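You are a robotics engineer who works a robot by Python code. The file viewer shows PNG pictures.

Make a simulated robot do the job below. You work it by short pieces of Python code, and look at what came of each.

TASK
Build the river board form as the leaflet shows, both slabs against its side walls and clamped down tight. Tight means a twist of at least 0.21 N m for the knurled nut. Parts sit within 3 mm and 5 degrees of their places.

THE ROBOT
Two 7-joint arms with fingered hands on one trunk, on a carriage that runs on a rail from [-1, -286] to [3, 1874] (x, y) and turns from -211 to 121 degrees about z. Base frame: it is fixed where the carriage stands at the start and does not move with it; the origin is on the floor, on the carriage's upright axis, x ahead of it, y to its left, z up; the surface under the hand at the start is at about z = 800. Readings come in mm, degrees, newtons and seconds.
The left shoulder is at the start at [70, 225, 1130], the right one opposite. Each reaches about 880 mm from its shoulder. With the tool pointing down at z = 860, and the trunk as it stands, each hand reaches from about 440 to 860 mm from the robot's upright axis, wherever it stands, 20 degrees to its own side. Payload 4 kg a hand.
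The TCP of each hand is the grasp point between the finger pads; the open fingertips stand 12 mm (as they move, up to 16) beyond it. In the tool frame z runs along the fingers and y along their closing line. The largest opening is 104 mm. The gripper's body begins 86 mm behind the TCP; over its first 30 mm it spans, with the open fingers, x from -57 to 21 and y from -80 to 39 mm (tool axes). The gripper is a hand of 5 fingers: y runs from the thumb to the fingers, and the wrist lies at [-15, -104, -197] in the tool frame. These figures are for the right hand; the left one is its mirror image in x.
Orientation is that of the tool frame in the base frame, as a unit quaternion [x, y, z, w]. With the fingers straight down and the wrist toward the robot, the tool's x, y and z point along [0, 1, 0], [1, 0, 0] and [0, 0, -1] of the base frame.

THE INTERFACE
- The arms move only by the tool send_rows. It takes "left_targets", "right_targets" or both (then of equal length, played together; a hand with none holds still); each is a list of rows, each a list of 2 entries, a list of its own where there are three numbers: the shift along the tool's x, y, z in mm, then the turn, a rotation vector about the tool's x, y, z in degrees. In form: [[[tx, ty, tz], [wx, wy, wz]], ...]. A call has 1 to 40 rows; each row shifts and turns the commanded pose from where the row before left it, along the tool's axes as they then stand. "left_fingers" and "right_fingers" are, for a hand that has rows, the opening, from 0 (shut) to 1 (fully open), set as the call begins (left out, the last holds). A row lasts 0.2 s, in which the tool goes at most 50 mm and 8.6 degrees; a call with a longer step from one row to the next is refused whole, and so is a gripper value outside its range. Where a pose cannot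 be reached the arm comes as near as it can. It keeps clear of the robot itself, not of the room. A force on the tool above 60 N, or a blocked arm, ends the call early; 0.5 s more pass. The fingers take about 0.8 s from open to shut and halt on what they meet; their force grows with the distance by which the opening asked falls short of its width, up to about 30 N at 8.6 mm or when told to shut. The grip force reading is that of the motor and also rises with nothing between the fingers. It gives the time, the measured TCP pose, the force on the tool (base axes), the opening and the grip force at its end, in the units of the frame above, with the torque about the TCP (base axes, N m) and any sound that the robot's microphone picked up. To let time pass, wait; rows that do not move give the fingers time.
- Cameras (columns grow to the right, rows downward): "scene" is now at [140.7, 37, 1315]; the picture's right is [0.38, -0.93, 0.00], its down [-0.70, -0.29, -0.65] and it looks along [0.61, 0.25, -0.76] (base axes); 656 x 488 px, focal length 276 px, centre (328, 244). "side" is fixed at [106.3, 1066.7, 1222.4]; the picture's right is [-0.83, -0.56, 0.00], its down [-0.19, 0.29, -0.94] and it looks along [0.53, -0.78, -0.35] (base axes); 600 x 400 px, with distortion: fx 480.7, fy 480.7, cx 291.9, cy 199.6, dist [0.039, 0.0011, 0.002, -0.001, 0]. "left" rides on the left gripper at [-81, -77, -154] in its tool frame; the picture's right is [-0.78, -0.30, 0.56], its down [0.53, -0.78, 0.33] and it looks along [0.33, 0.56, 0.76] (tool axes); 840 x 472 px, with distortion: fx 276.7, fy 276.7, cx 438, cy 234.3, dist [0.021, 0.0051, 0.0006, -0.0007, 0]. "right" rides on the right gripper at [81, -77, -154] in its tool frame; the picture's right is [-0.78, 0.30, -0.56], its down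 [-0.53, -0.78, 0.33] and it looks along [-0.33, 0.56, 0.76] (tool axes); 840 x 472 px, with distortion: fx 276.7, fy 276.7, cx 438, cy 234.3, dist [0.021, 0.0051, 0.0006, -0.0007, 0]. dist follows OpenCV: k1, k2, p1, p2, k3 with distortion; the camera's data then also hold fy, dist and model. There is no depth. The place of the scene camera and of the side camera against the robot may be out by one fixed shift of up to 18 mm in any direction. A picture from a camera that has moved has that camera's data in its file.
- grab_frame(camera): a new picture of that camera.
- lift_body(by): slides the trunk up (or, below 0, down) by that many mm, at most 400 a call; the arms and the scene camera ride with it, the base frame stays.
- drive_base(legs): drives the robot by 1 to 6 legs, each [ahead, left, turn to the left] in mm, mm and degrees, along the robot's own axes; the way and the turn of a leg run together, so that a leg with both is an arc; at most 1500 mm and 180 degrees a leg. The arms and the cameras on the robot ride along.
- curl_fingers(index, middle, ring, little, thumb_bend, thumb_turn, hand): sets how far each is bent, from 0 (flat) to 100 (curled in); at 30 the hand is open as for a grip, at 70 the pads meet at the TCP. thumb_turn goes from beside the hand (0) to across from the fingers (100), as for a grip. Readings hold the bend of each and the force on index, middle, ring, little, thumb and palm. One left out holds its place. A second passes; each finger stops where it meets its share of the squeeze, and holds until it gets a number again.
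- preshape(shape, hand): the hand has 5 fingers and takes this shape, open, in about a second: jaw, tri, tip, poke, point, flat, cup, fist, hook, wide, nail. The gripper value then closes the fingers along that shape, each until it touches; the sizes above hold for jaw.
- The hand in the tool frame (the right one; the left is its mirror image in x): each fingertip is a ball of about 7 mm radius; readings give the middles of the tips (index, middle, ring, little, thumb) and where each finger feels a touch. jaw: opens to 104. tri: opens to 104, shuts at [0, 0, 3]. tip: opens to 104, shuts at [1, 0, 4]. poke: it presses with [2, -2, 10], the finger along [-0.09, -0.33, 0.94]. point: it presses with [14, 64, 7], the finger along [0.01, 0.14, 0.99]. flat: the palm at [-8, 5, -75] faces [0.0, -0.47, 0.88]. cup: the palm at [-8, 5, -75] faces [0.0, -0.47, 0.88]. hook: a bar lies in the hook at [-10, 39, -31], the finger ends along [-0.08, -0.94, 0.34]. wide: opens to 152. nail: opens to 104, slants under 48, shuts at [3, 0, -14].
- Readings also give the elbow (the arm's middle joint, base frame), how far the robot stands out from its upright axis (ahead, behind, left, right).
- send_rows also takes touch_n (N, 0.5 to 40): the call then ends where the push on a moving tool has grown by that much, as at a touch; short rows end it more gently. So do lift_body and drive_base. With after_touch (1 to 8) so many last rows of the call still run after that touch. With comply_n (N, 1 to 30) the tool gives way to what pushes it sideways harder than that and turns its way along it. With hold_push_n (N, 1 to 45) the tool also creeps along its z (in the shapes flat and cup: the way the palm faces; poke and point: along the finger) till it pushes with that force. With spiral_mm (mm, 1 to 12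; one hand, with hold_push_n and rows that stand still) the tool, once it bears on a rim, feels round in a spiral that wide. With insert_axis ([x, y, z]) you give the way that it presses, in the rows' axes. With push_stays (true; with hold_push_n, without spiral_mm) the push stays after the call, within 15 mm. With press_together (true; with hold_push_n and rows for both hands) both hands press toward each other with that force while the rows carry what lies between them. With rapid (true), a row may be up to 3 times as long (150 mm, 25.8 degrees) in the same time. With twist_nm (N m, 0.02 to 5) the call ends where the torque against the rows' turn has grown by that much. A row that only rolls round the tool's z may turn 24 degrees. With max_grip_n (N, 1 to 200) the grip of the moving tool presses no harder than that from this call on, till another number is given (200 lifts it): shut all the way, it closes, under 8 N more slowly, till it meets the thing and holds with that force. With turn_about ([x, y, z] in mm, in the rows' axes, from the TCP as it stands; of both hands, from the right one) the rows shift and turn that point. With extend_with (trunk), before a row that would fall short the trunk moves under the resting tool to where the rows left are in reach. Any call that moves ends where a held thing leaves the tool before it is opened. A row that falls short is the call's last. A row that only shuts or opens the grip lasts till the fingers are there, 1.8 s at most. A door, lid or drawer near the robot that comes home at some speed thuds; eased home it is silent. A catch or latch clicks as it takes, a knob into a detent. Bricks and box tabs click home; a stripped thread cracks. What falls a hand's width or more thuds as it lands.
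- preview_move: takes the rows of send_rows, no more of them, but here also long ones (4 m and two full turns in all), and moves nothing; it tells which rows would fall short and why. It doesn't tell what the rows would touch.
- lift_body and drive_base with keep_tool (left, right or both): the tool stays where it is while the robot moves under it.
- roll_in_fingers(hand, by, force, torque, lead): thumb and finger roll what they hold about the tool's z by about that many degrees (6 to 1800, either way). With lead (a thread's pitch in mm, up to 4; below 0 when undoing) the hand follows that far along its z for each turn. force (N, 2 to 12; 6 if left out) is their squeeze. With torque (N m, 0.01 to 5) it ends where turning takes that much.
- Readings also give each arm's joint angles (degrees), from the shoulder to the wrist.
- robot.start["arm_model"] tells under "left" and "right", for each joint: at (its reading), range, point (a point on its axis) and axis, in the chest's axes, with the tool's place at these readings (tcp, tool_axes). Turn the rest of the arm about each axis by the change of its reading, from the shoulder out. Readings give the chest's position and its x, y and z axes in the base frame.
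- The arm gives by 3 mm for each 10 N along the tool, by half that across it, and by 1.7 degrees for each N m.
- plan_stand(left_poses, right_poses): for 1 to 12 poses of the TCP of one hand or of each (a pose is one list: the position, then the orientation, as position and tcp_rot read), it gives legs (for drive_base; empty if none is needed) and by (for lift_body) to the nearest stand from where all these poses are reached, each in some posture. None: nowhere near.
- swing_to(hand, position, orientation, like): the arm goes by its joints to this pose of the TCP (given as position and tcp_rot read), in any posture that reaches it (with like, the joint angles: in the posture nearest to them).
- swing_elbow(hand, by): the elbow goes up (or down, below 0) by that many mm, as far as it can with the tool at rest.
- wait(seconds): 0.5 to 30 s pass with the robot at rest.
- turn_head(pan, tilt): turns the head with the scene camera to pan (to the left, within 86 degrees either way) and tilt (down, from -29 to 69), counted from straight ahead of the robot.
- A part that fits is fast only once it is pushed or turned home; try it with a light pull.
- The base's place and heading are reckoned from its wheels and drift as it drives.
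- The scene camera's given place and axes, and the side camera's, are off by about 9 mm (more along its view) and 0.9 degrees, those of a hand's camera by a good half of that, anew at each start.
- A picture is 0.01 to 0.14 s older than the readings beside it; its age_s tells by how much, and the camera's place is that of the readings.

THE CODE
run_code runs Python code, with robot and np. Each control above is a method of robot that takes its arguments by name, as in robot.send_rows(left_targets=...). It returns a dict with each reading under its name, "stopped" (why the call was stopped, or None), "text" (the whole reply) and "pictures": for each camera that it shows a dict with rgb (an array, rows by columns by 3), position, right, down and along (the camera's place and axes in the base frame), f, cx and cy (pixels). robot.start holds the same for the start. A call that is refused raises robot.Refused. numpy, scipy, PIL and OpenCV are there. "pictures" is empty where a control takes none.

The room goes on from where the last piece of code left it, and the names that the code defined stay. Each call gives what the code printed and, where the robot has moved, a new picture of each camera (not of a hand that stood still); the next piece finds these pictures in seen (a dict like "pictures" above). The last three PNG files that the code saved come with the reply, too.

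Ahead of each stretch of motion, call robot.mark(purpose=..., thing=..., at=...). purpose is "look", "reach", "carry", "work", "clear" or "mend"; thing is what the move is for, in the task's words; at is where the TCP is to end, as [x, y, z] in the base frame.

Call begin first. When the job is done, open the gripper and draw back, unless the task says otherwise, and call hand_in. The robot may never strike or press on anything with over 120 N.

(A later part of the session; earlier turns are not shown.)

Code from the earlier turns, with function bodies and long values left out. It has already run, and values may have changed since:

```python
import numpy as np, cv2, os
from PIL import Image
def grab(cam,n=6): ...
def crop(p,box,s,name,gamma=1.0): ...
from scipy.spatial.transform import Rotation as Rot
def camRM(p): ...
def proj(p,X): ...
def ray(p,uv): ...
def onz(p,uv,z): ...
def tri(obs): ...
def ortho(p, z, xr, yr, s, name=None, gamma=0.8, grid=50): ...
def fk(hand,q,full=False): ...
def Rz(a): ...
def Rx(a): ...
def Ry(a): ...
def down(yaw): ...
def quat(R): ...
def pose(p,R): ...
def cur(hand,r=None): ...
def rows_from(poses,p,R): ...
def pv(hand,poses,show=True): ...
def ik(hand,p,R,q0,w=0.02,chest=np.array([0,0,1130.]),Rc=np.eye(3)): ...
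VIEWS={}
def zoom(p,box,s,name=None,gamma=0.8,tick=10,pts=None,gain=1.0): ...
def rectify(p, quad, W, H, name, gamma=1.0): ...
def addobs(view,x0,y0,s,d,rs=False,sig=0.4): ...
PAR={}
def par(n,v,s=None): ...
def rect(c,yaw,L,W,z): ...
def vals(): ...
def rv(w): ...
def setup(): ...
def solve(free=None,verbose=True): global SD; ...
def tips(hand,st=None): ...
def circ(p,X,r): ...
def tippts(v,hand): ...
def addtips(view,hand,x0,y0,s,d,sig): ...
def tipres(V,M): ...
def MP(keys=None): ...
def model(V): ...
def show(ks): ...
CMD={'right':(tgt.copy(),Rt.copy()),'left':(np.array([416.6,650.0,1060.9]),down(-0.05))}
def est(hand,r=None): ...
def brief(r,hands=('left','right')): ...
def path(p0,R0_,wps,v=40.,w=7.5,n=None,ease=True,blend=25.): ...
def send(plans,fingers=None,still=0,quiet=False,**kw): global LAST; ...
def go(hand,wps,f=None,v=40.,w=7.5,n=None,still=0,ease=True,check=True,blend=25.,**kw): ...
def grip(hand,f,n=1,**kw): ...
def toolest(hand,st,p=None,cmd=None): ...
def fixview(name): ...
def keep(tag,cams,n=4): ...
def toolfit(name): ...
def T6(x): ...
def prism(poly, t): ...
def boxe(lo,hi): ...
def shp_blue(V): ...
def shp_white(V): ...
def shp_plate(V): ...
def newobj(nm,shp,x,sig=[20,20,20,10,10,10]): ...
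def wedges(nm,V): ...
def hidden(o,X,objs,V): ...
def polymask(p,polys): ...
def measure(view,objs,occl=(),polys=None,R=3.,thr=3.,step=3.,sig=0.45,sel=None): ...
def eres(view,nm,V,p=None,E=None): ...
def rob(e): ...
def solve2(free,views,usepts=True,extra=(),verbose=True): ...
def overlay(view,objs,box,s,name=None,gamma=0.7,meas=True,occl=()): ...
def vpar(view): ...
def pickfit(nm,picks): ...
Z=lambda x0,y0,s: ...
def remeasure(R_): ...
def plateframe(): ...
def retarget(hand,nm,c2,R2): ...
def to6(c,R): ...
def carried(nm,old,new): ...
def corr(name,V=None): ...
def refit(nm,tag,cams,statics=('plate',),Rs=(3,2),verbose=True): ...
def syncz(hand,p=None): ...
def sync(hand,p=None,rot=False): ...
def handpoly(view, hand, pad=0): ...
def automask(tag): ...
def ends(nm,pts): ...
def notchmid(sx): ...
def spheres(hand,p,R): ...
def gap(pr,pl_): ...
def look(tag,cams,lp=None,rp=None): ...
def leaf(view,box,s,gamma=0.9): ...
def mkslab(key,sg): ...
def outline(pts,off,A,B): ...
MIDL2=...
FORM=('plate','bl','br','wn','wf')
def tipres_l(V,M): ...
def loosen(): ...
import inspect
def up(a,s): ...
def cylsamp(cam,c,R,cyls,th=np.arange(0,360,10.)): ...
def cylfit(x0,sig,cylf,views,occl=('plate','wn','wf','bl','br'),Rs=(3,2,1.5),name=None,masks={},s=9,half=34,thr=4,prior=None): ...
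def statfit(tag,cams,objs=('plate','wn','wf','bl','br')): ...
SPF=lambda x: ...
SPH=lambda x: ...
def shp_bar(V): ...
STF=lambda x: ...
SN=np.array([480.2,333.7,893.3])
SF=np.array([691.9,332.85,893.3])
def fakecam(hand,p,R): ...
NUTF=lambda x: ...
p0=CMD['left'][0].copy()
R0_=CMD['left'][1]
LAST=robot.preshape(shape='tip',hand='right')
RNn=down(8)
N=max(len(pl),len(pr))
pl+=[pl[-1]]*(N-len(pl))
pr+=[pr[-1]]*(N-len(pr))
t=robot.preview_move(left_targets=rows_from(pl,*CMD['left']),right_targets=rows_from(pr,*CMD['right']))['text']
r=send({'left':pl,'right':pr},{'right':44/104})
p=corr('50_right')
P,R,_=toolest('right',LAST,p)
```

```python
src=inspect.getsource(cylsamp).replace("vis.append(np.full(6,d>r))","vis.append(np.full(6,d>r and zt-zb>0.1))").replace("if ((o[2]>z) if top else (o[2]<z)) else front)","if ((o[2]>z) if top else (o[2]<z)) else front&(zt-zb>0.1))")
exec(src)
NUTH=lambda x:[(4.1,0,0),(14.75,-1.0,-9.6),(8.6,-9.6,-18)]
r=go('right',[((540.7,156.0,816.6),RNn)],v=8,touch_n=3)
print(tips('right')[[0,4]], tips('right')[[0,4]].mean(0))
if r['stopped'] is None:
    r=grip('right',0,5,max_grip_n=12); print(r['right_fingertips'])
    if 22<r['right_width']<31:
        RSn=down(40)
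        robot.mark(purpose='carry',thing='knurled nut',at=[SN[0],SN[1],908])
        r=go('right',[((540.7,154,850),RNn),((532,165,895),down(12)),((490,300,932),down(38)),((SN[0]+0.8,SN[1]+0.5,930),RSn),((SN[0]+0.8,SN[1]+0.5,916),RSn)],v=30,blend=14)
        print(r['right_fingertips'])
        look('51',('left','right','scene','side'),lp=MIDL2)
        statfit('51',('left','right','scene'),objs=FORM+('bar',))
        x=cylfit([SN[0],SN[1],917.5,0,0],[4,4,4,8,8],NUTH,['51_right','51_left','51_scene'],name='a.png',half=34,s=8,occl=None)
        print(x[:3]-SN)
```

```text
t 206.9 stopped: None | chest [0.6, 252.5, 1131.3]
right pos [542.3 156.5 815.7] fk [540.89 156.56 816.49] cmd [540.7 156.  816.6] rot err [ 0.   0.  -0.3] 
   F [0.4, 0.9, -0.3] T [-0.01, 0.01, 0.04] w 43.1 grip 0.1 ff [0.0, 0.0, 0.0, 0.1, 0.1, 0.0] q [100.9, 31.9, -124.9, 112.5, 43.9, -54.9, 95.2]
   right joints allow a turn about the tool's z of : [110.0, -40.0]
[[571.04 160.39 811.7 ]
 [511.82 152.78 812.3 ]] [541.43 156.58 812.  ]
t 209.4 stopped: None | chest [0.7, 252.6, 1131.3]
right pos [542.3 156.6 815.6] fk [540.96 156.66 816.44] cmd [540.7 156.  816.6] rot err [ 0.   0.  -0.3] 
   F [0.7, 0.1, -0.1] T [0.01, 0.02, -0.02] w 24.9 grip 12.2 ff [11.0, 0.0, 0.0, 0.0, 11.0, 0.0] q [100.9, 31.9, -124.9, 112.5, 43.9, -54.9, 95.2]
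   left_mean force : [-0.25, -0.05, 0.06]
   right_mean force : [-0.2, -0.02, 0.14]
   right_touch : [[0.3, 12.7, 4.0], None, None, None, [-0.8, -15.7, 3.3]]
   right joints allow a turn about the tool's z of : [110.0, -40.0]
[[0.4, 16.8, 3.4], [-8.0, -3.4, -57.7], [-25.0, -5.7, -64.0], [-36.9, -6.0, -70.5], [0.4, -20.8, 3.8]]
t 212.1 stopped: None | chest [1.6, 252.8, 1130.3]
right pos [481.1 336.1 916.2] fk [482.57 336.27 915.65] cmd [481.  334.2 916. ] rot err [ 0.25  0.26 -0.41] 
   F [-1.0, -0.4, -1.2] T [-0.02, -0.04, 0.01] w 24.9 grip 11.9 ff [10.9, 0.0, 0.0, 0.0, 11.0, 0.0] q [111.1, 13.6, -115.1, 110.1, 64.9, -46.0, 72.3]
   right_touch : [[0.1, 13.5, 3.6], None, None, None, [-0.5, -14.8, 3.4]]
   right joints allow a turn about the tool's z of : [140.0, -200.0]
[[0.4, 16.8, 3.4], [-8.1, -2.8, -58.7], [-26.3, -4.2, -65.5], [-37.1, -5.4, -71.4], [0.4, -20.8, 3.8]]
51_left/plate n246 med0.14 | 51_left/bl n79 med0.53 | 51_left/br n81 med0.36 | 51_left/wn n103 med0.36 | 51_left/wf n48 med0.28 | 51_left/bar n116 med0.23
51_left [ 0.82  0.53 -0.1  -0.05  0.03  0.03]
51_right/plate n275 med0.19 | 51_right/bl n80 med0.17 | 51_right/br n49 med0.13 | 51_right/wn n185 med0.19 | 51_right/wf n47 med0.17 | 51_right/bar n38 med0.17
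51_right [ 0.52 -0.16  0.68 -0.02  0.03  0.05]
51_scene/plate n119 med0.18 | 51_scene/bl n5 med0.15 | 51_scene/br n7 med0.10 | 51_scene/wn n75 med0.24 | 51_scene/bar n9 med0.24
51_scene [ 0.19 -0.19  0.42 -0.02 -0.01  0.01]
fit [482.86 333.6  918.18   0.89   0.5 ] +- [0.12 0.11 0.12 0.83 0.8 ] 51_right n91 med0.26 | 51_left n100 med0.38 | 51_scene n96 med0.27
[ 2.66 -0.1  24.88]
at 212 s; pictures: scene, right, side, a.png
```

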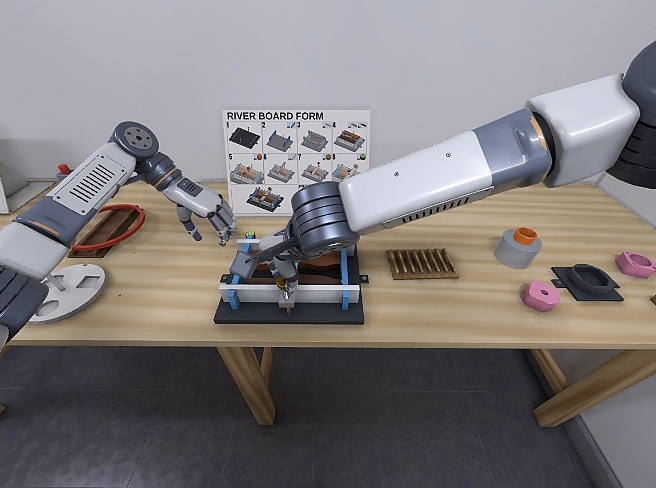

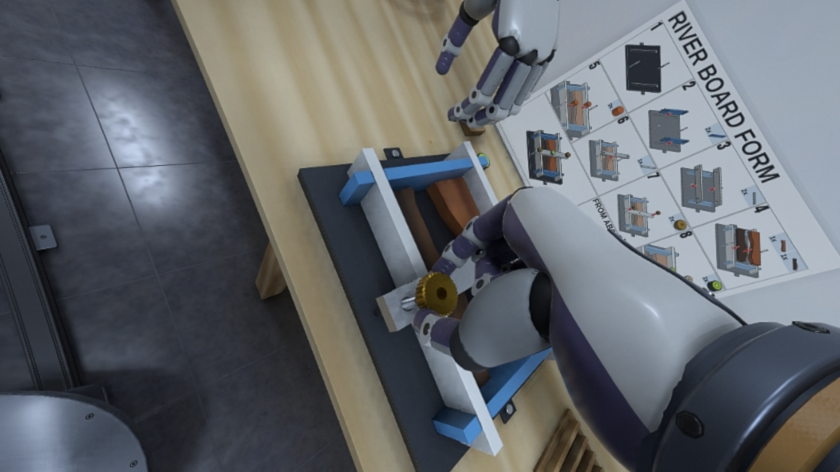

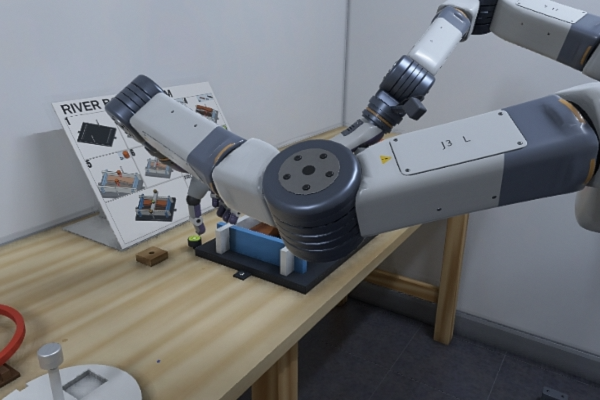

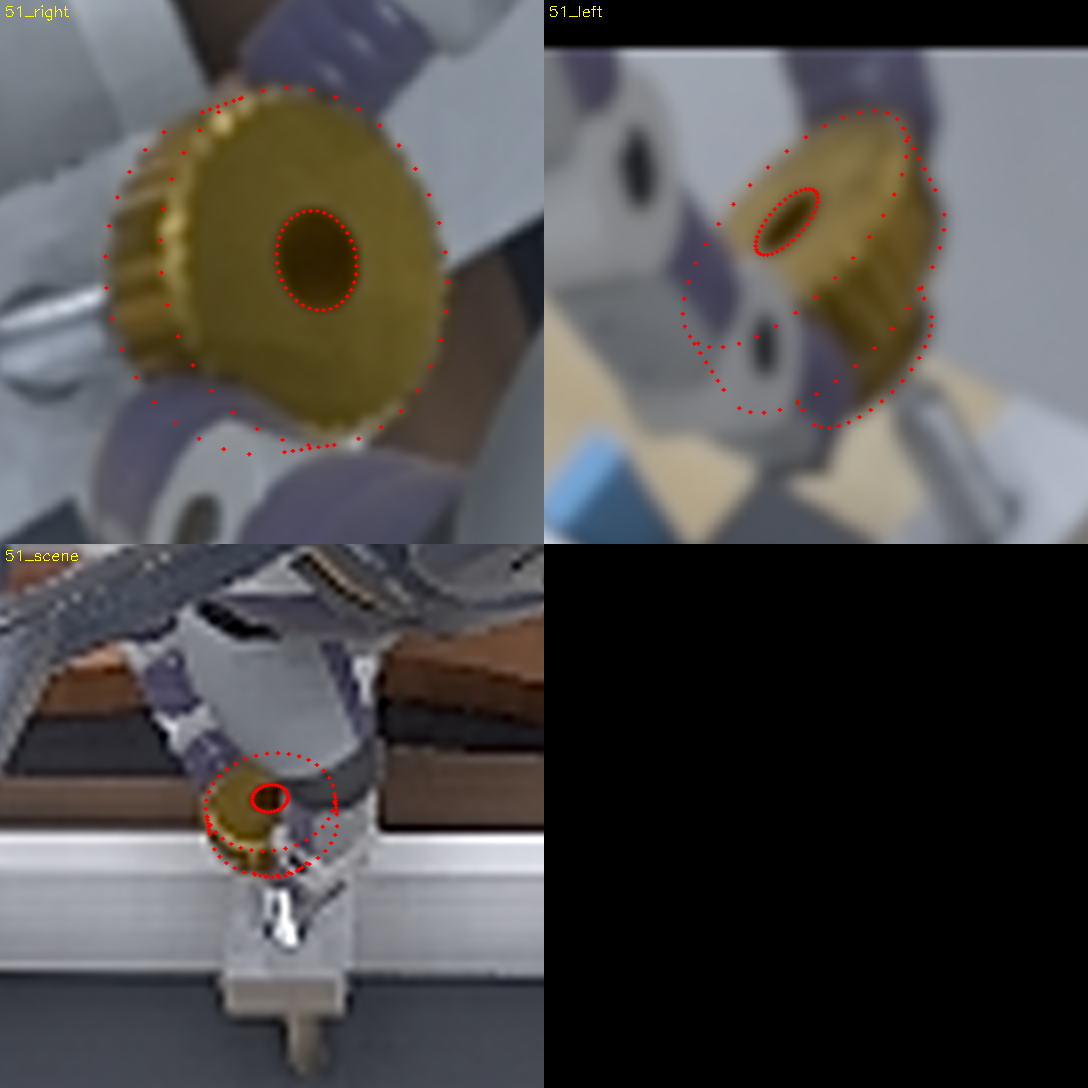

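```python
def nutview(tag,cams,xn,S,name='a.png',half=40,s=7):
    ims=[]
    for c in cams:
        p=corr(tag+'_'+c); u=proj(p,S+np.array([0,0,4.])); b=(u[0]-half,u[1]-half,u[0]+half+1e-3,u[1]+half+1e-3)
        X,T,vis=cylsamp(p['position'],S,np.eye(3),[(4,-1,-19.5)]); pts=proj(p,X[vis][::2])
        if xn is not None:
            X,T,vis=cylsamp(p['position'],xn[:3],Rot.from_rotvec(np.radians([xn[3],xn[4],0])).as_matrix(),NUTH(0)); pts=np.vstack([pts,proj(p,X[vis][::2])])
        a=zoom(p,b,s,None,0.7,pts=pts); cv2.putText(a,tag+c,(4,16),0,0.5,(255,255,0),1); ims.append(a)
    while len(ims)%2: ims.append(ims[0]*0)
    Image.fromarray(np.vstack([np.hstack(ims[i:i+2]) for i in range(0,len(ims),2)])).save(name)
nutview('51',('right','left','scene'),x,SN,half=32,s=9)
s2=cylfit([480.2,333.7,893.3,0,0],[2,2,1,.01,.01],lambda x:[(4,-1,-19.5)],['50_left','50_scene','49_right','49_left'],occl=None,name='b.png',half=20,s=12)
```

```text
fit [480.74 334.28 892.75   0.     0.  ] +- [0.1  0.13 0.15 0.01 0.01] 50_left n63 med0.75 | 50_scene n61 med0.39 | 49_right n62 med0.49 | 49_left n58 med0.55
at 212 s; pictures: a.png, b.png
```

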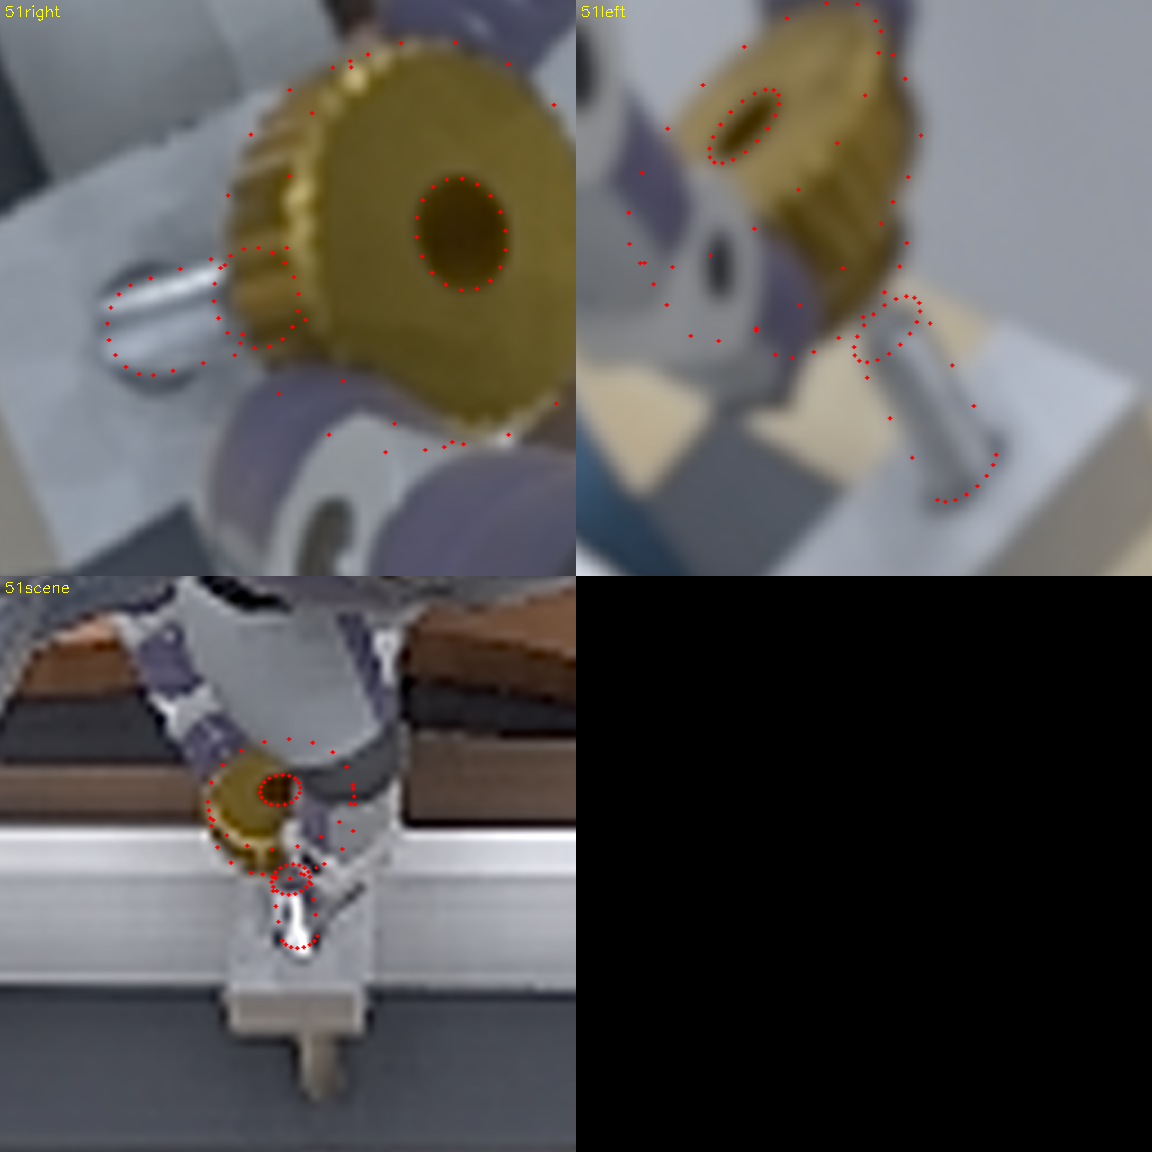

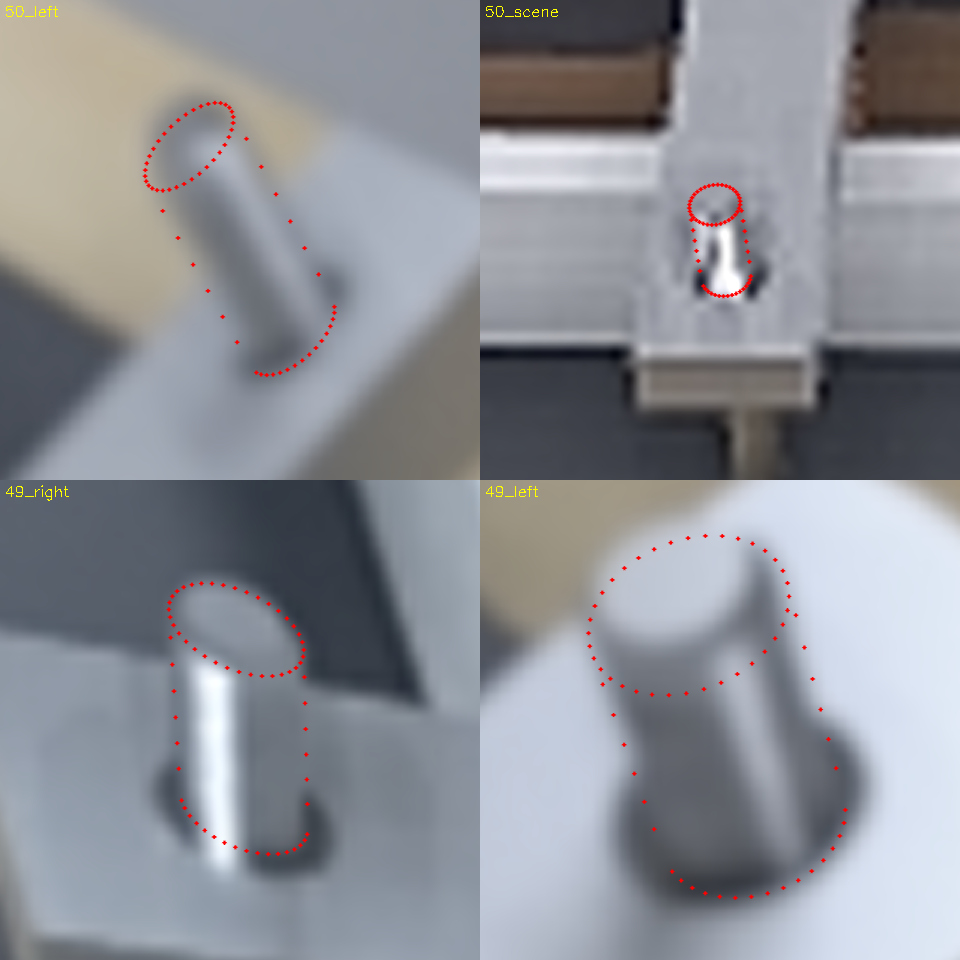

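```python
SN=np.array([480.4,333.9,893.3])
p=CMD['right'][0]+np.array([-2.3,0.0,0]); z0=p[2]; zn=x[2]
go('right',[((p[0],p[1],z0-4),RSn)],n=3,ease=False,quiet=True)
r=go('right',[((p[0],p[1],z0-22),RSn)],v=1.5,ease=False,touch_n=2.5)
if r['stopped']: print(syncz('right'))
look('52',('left','right','scene'),lp=MIDL2)
statfit('52',('left','right','scene'),objs=FORM+('bar',))
x=cylfit([SN[0],SN[1],zn+CMD['right'][0][2]-z0,0,0],[4,4,4,8,8],NUTH,['52_right','52_left','52_scene'],occl=None)
print(x[:3]-SN); nutview('52',('right','left'),x,SN,half=32,s=9)
```

```text
t 215.7 stopped: None | chest [1.5, 252.9, 1130.2]
right pos [478.4 335.7 893.8] fk [480.41 335.84 893.89] cmd [478.7 334.2 894. ] rot err [ 0.2   0.16 -0.21] 
   F [-2.0, 1.0, -0.3] T [0.0, 0.0, 0.03] w 24.4 grip 11.9 ff [10.5, 0.0, 0.0, 0.0, 11.3, 0.0] q [108.3, 13.3, -116.0, 110.2, 60.6, -46.1, 74.5]
   right_touch : [[0.4, 13.0, 4.3], None, None, None, [-0.4, -16.1, 2.4]]
   right joints allow a turn about the tool's z of : [130.0, -20.0]
52_left/plate n236 med0.14 | 52_left/bl n79 med0.55 | 52_left/br n77 med0.37 | 52_left/wn n102 med0.36 | 52_left/wf n48 med0.24 | 52_left/bar n111 med0.20
52_left [ 0.7   0.62 -0.04 -0.06  0.03  0.03]
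52_right/plate n284 med0.18 | 52_right/bl n86 med0.15 | 52_right/br n74 med0.18 | 52_right/wn n192 med0.23 | 52_right/wf n47 med0.25 | 52_right/bar n35 med0.21
52_right [ 0.85 -0.34  1.52  0.02  0.02 -0.02]
52_scene/plate n115 med0.17 | 52_scene/bl n6 med0.16 | 52_scene/br n2 med0.15 | 52_scene/wn n52 med0.26 | 52_scene/wf n11 med0.24 | 52_scene/bar n7 med0.30
52_scene [ 0.16 -0.13  0.33 -0.02 -0.01  0.01]
fit [481.13 333.18 897.45   2.34   1.75] +- [0.12 0.11 0.14 0.85 0.83] 52_right n95 med0.22 | 52_left n100 med0.33 | 52_scene n92 med0.26
[ 0.73 -0.72  4.15]
at 216 s; pictures: scene, right, side, a.png
```

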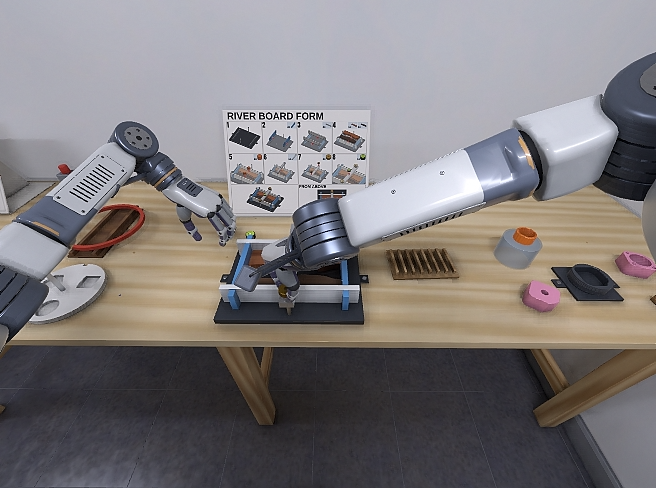

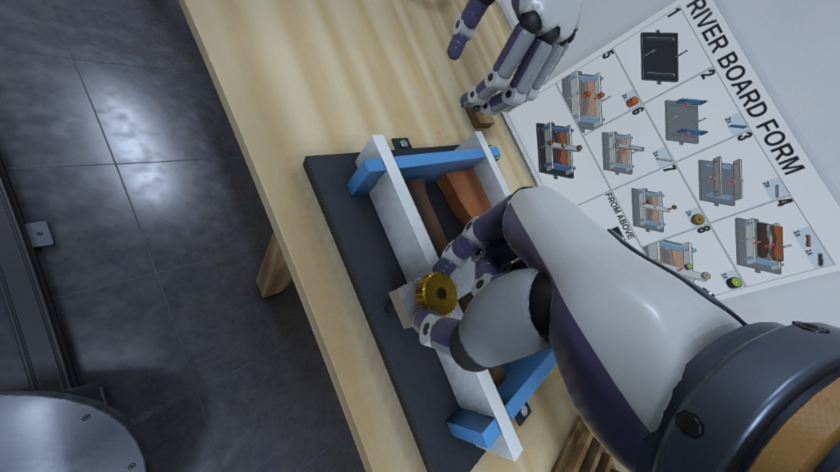

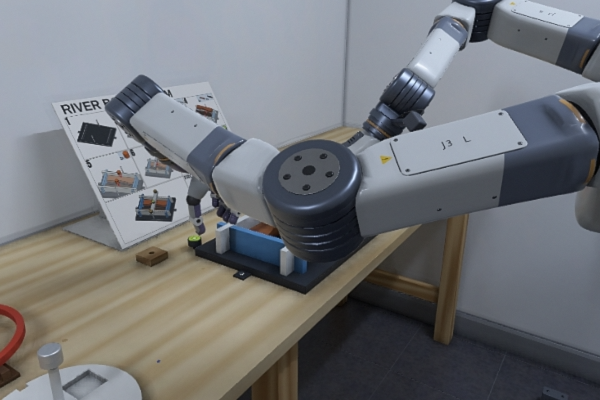

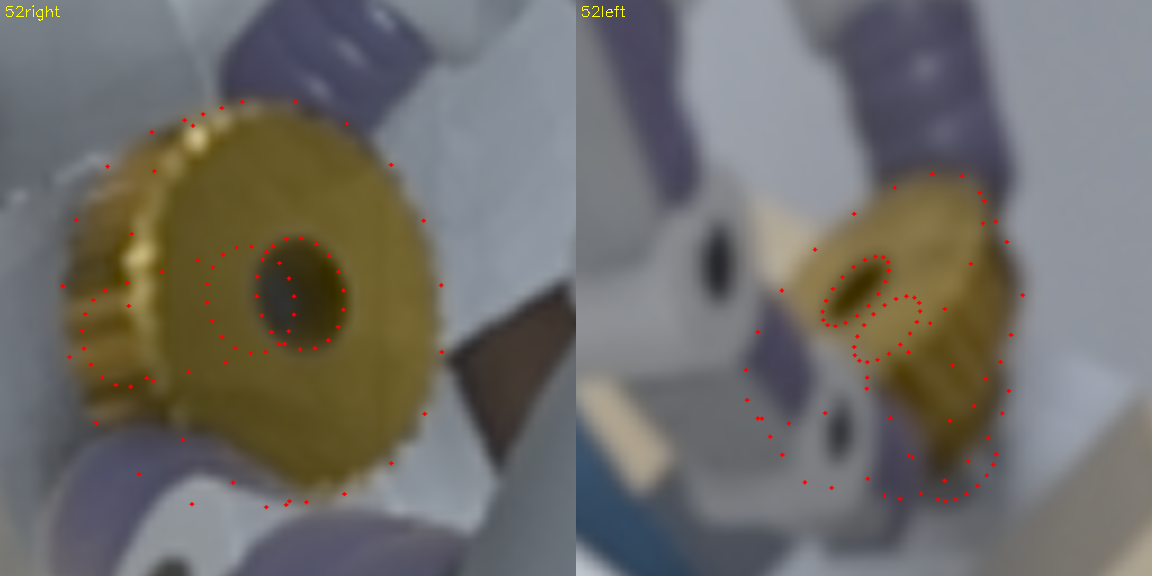

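```python
p=CMD['right'][0]+np.array([-0.7,0.4,0]); z0=p[2]; zn=x[2]
r=go('right',[((p[0],p[1],z0-1),RSn),((p[0],p[1],z0-10),RSn)],v=1.2,ease=False,touch_n=3,blend=0.3)
if r['stopped']: print(syncz('right'))
look('53',('left','right','scene'),lp=MIDL2)
statfit('53',('left','right','scene'),objs=FORM+('bar',))
x=cylfit([SN[0],SN[1],zn+CMD['right'][0][2]-z0,0,0],[4,4,4,8,8],NUTH,['53_right','53_left','53_scene'],occl=None)
print(x[:3]-SN); nutview('53',('right','left'),x,SN,half=32,s=9)
```

```text
t 217.0 stopped: stopped in row 4 (right hand): the force on the tool changed by as much as was asked; the commanded pose now lies on the row's line, as far along as the tool got | chest [1.4, 252.7, 1130.2]
right pos [478.1 335.8 893.6] fk [480.66 335.83 894.  ] cmd [478.  334.6 884. ] rot err [ 0.35  0.21 -0.41] 
   F [-0.2, 0.6, 0.7] T [-0.03, -0.04, -0.03] w 24.4 grip 12.1 ff [11.4, 0.0, 0.0, 0.0, 11.3, 0.1] q [108.2, 13.3, -115.9, 110.2, 60.4, -46.3, 74.7]
   right_touch : [[-0.3, 13.1, 3.9], None, None, None, [-0.6, -15.7, 3.8]]
   right joints allow a turn about the tool's z of : [130.0, -20.0]
   stopped in row 4 (right hand) : the force on the tool changed by as much as was asked; the commanded pose now lies on the row's line, as far along as the tool got
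[479.07 335.68 893.85]
53_left/plate n238 med0.15 | 53_left/bl n78 med0.52 | 53_left/br n78 med0.37 | 53_left/wn n102 med0.37 | 53_left/wf n47 med0.25 | 53_left/bar n110 med0.21
53_left [ 0.68  0.64 -0.08 -0.06  0.02  0.03]
53_right/plate n285 med0.18 | 53_right/bl n86 med0.16 | 53_right/br n73 med0.16 | 53_right/wn n189 med0.24 | 53_right/wf n46 med0.27 | 53_right/bar n38 med0.24
53_right [ 0.37 -0.15  0.49 -0.03  0.05  0.06]
53_scene/plate n115 med0.17 | 53_scene/bl n6 med0.13 | 53_scene/br n2 med0.18 | 53_scene/wn n52 med0.27 | 53_scene/wf n11 med0.22 | 53_scene/bar n7 med0.24
53_scene [ 0.13 -0.2   0.32 -0.02 -0.01  0.  ]
fit [480.51 333.62 896.51   0.81   0.54] +- [0.12 0.11 0.14 0.86 0.84] 53_right n94 med0.19 | 53_left n98 med0.32 | 53_scene n96 med0.31
[ 0.11 -0.28  3.21]
at 217 s; pictures: scene, side, a.png
```

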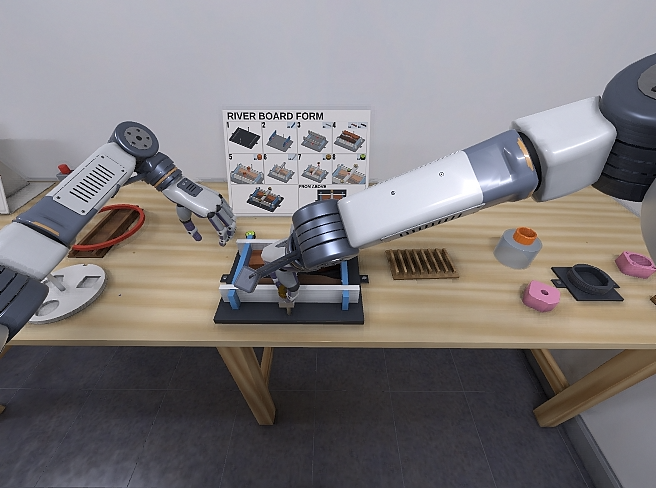

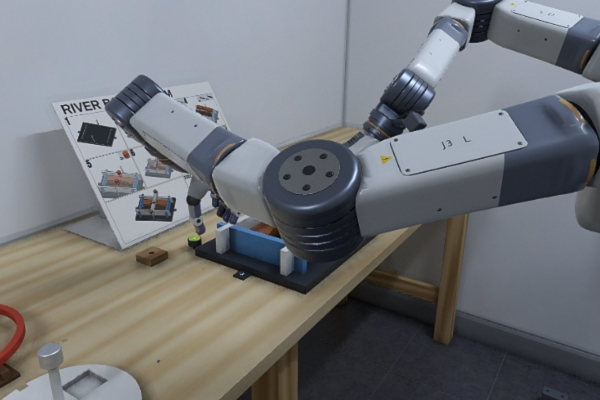

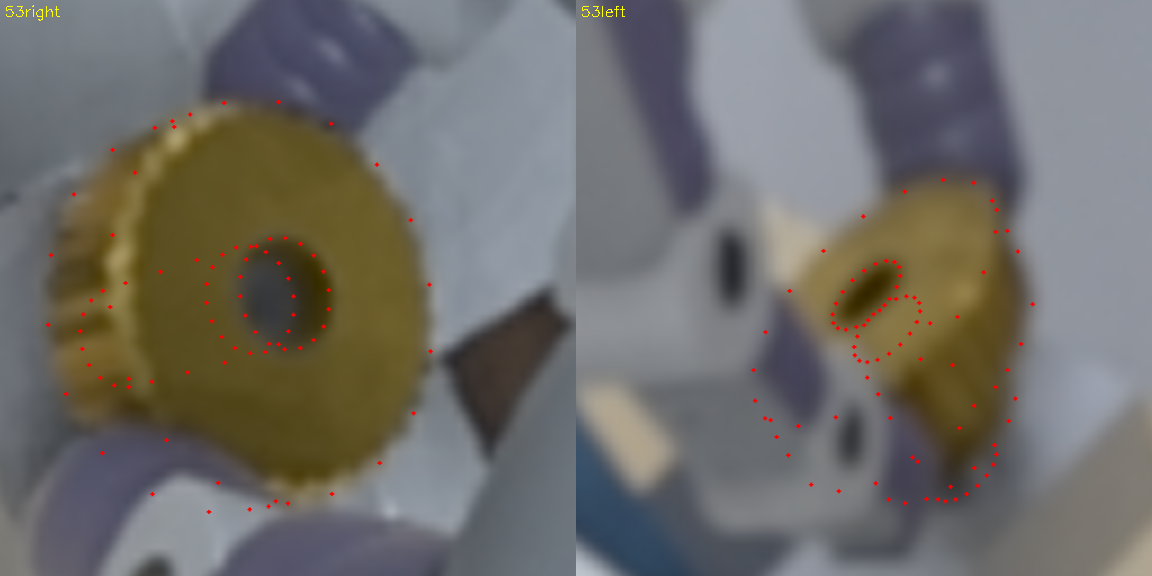

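```python
robot.mark(purpose='work',thing='knurled nut',at=[480.4,333.9,889.5])
xprev=x.copy()
LAST=robot.roll_in_fingers(hand='right',by=720,lead=1.25,torque=0.12,force=6)
print(LAST['text'][:1500])
look('54',('left','right','scene'),lp=MIDL2)
statfit('54',('left','right','scene'),objs=FORM+('bar',))
x=cylfit([SN[0],SN[1],xprev[2]-2.5,0,0],[4,4,4,8,8],NUTH,['54_right','54_left','54_scene'],occl=None)
print(x[:3]-SN); nutview('54',('right','left'),x,SN,half=32,s=9)
```

```text
time_s: 254.9
left_position: [620.1, 519.2, 898.9]
left_tcp_rot: [0.996, -0.088, 0.0, 0.0]
left_force: [-0.6, -0.5, -0.2]
left_wrist_torque: [-0.01, 0.02, -0.01]
left_width: 45.8
left_finger_force: 0.1
left_shape: jaw
left_bend: [52.0, 52.0, 53.0, 53.0, 53.0, 100.0]
left_finger forces: [0.0, 0.0, 0.1, 0.0, 0.0, 0.1]
left_fingertips: [[-6.5, 30.3, 4.2], [10.8, 29.6, 3.7], [28.4, 30.4, 0.0], [43.4, 32.9, -12.5], [0.4, -31.0, 3.4]]
left_joint angles: [69.1, 36.1, -50.5, 56.6, 98.2, -98.4, -81.8]
left_elbow: [339.5, 667.0, 1041.2]
right_position: [479.5, 335.2, 890.8]
right_tcp_rot: [0.426, 0.905, 0.002, -0.003]
right_force: [0.5, -0.7, 0.4]
right_wrist_torque: [0.03, -0.02, 0.02]
right_width: 31.3
right_finger_force: 0.1
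right_shape: tip
right_bend: [60.0, 95.0, 98.0, 99.0, 60.0, 100.0]
right_finger forces: [0.0, 0.0, 0.0, 0.0, 0.1, 0.0]
right_fingertips: [[6.1, 21.5, 4.8], [-7.6, -4.2, -50.8], [-25.4, -6.4, -59.6], [-37.4, -5.9, -65.0], [-7.1, -23.4, 2.6]]
right_joint angles: [107.9, 13.3, -116.0, 110.3, 60.0, -46.3, 74.9]
right_elbow: [390.3, -32.0, 1222.8]
trunk travel left (down, up): [-626.0, 314.0]
robot x, y, heading: [0.9, 252.0, -0.2]
stands out: [702.0, 228.0, 1842.0, 759.0]
chest position: [1.5, 252.7, 1130.2]
chest axes: [[1.0, 0.0001, 0.0], [-0.0001, 1.0, 0.0], [0.0, 0.0, 1.0]]
head pan, tilt: [0.0, 41.9]
fingers rolled: 718.0
strokes: 19
54_left/plate n237 med0.16 | 54_left/bl n79 med0.56 | 54_left/br n73 med0.39 | 54_left/wn n102 med0.37 | 54_left/wf n47 med0.28 | 54_left/bar n105 med0.22
54_left [ 0.65  0.67 -0.   -0.05  0.03  0.03]
54_right/plate n287 med0.18 | 54_right/bl n87 med0.16 | 54_right/br n73 med0.19 | 54_right/wn n185 med0.26 | 54_right/wf n48 med0.28 | 54_right/bar n38 med0.19
54_right [-0.14 -0.21  1.22 -0.    0.04  0.  ]
54_scene/plate n115 med0.17 | 54_scene/bl n6 med0.16 | 54_scene/br n2 med0.20 | 54_scene/wn n49 med0.27 | 54_scene/wf n13 med0.23 | 54_scene/bar n8 med0.17
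54_scene [ 0.15 -0.16  0.3  -0.02 -0.01  0.  ]
fit [480.68 333.58 893.    -0.38   1.78] +- [0.15 0.12 0.17 0.96 0.94] 54_right n95 med0.25 | 54_left n81 med0.38 | 54_scene n98 med0.62
[ 0.28 -0.32 -0.3 ]
at 255 s; pictures: scene, right, side, a.png
```

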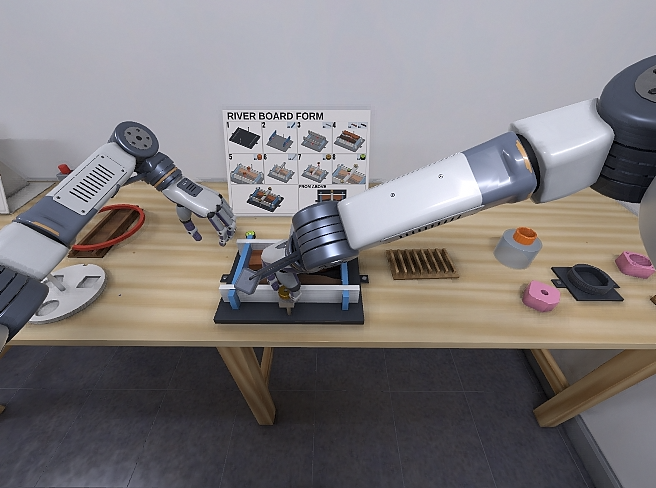

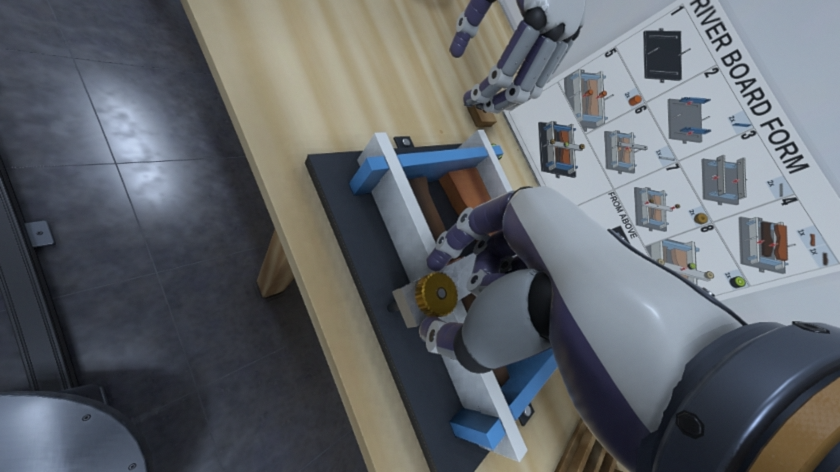

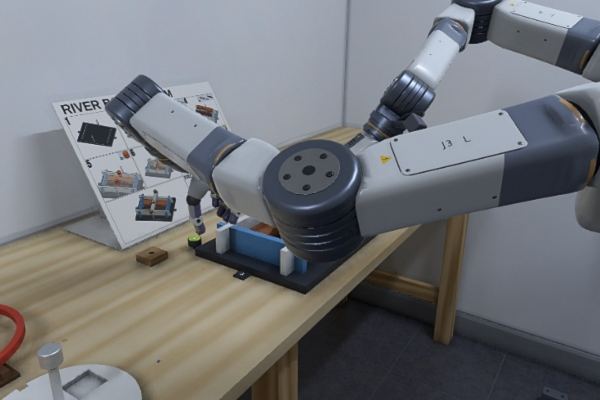

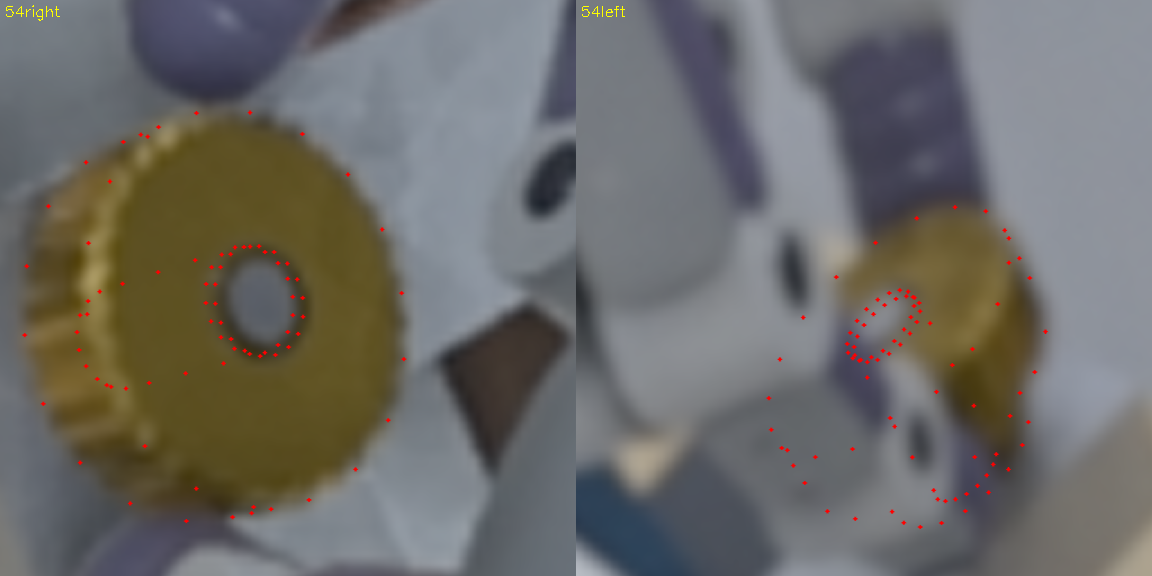

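```python
def rolltxt(r): print({k:v for k,v in r.items() if not k.startswith('left') and k not in('text','pictures','chest axes','stands out','right_elbow','head pan, tilt','trunk travel left (down, up)','robot x, y, heading')})
xprev=x.copy()
LAST=robot.roll_in_fingers(hand='right',by=380,lead=1.6,torque=0.1,force=8)
rolltxt(LAST)
look('55',('left','right','scene','side'),lp=MIDL2)
refit('bar','55',('left','right','scene'),statics=FORM,Rs=(3,2),verbose=False)
x=cylfit([SN[0],SN[1],xprev[2]-1.3,0,0],[4,4,4,8,8],NUTH,['55_right','55_left','55_scene'],occl=None)
print(x[:3]-SN); nutview('55',('right','left'),x,SN,half=32,s=9)
```

```text
{'stopped': None, 'time_s': 279.7, 'right_position': [478.7, 336.4, 889.0], 'right_tcp_rot': [0.426, 0.905, 0.002, -0.003], 'right_force': [0.2, -0.1, 0.1], 'right_mean force': [-1.25, -1.16, 0.04], 'right_wrist_torque': [0.01, -0.01, 0.01], 'right_width': 31.7, 'right_finger_force': 0.1, 'right_shape': 'tip', 'right_bend': [59.0, 96.0, 97.0, 98.0, 60.0, 100.0], 'right_finger forces': [0.0, 0.0, 0.0, 0.0, 0.1, 0.0], 'right_fingertips': [[6.4, 22.4, 4.1], [-7.6, -4.2, -50.8], [-24.7, -7.3, -57.8], [-36.5, -7.2, -64.7], [-7.1, -23.4, 2.6]], 'right_joint angles': [107.6, 13.2, -116.1, 110.3, 59.6, -46.3, 75.1], 'chest position': [1.5, 252.8, 1130.2], 'fingers rolled': 381.0, 'strokes': 11}
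bar in plate frame [ 0.58 -2.15 58.39 -1.81  0.28 -0.67]
fit [480.22 333.55 891.23  -0.42   0.06] +- [0.14 0.11 0.16 0.92 0.91] 55_right n97 med0.35 | 55_left n83 med0.42 | 55_scene n99 med0.37
[-0.18 -0.35 -2.07]
at 280 s; pictures: scene, side, a.png
```

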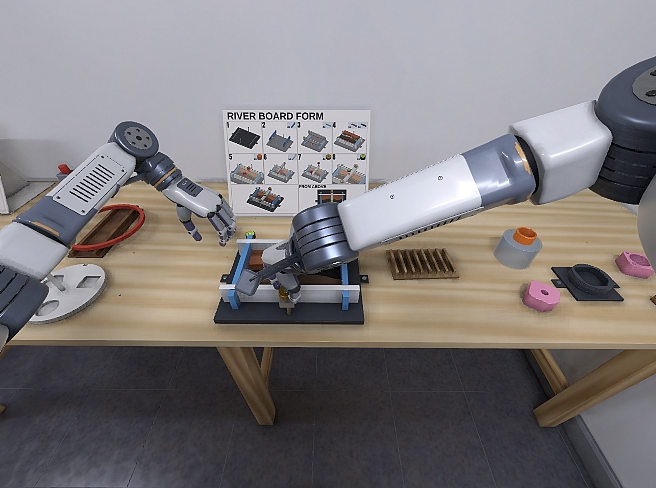

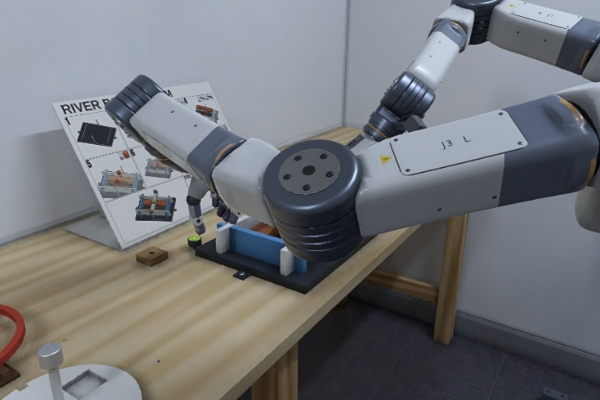

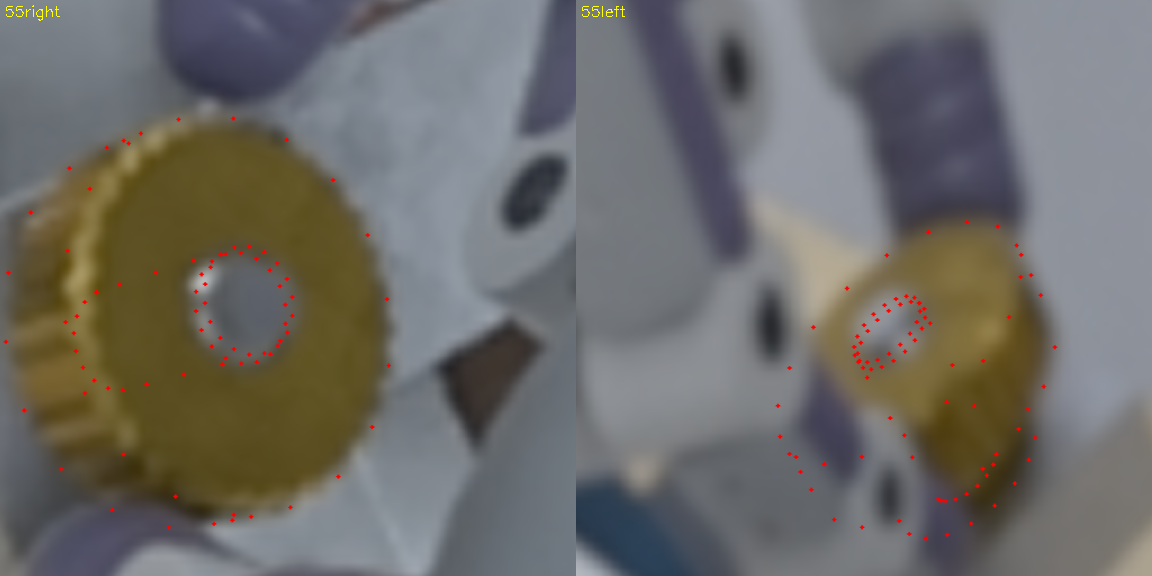

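```python
a=overlay('55_left',['bar'],(330,0,560,200),5.5,None,meas=False); Image.fromarray(a).save('a.png')
a=zoom(VIEWS['54_left'],(330,0,560,200),5.5,'b.png',0.7)
a=zoom(VIEWS['54_right'],(370,200,560,380),3.6,None,0.7); b=zoom(VIEWS['55_right'],(370,200,560,380),3.6,None,0.7)
c=zoom(VIEWS['54_scene'],(250,230,345,320),7.2,None,0.7); d=zoom(VIEWS['55_scene'],(250,230,345,320),7.2,None,0.7)
Image.fromarray(np.vstack([np.hstack([a,b]),np.hstack([c,d])[:,:2*a.shape[1]]])).save('c.png')
```

```text
at 280 s; pictures: a.png, b.png, c.png
```

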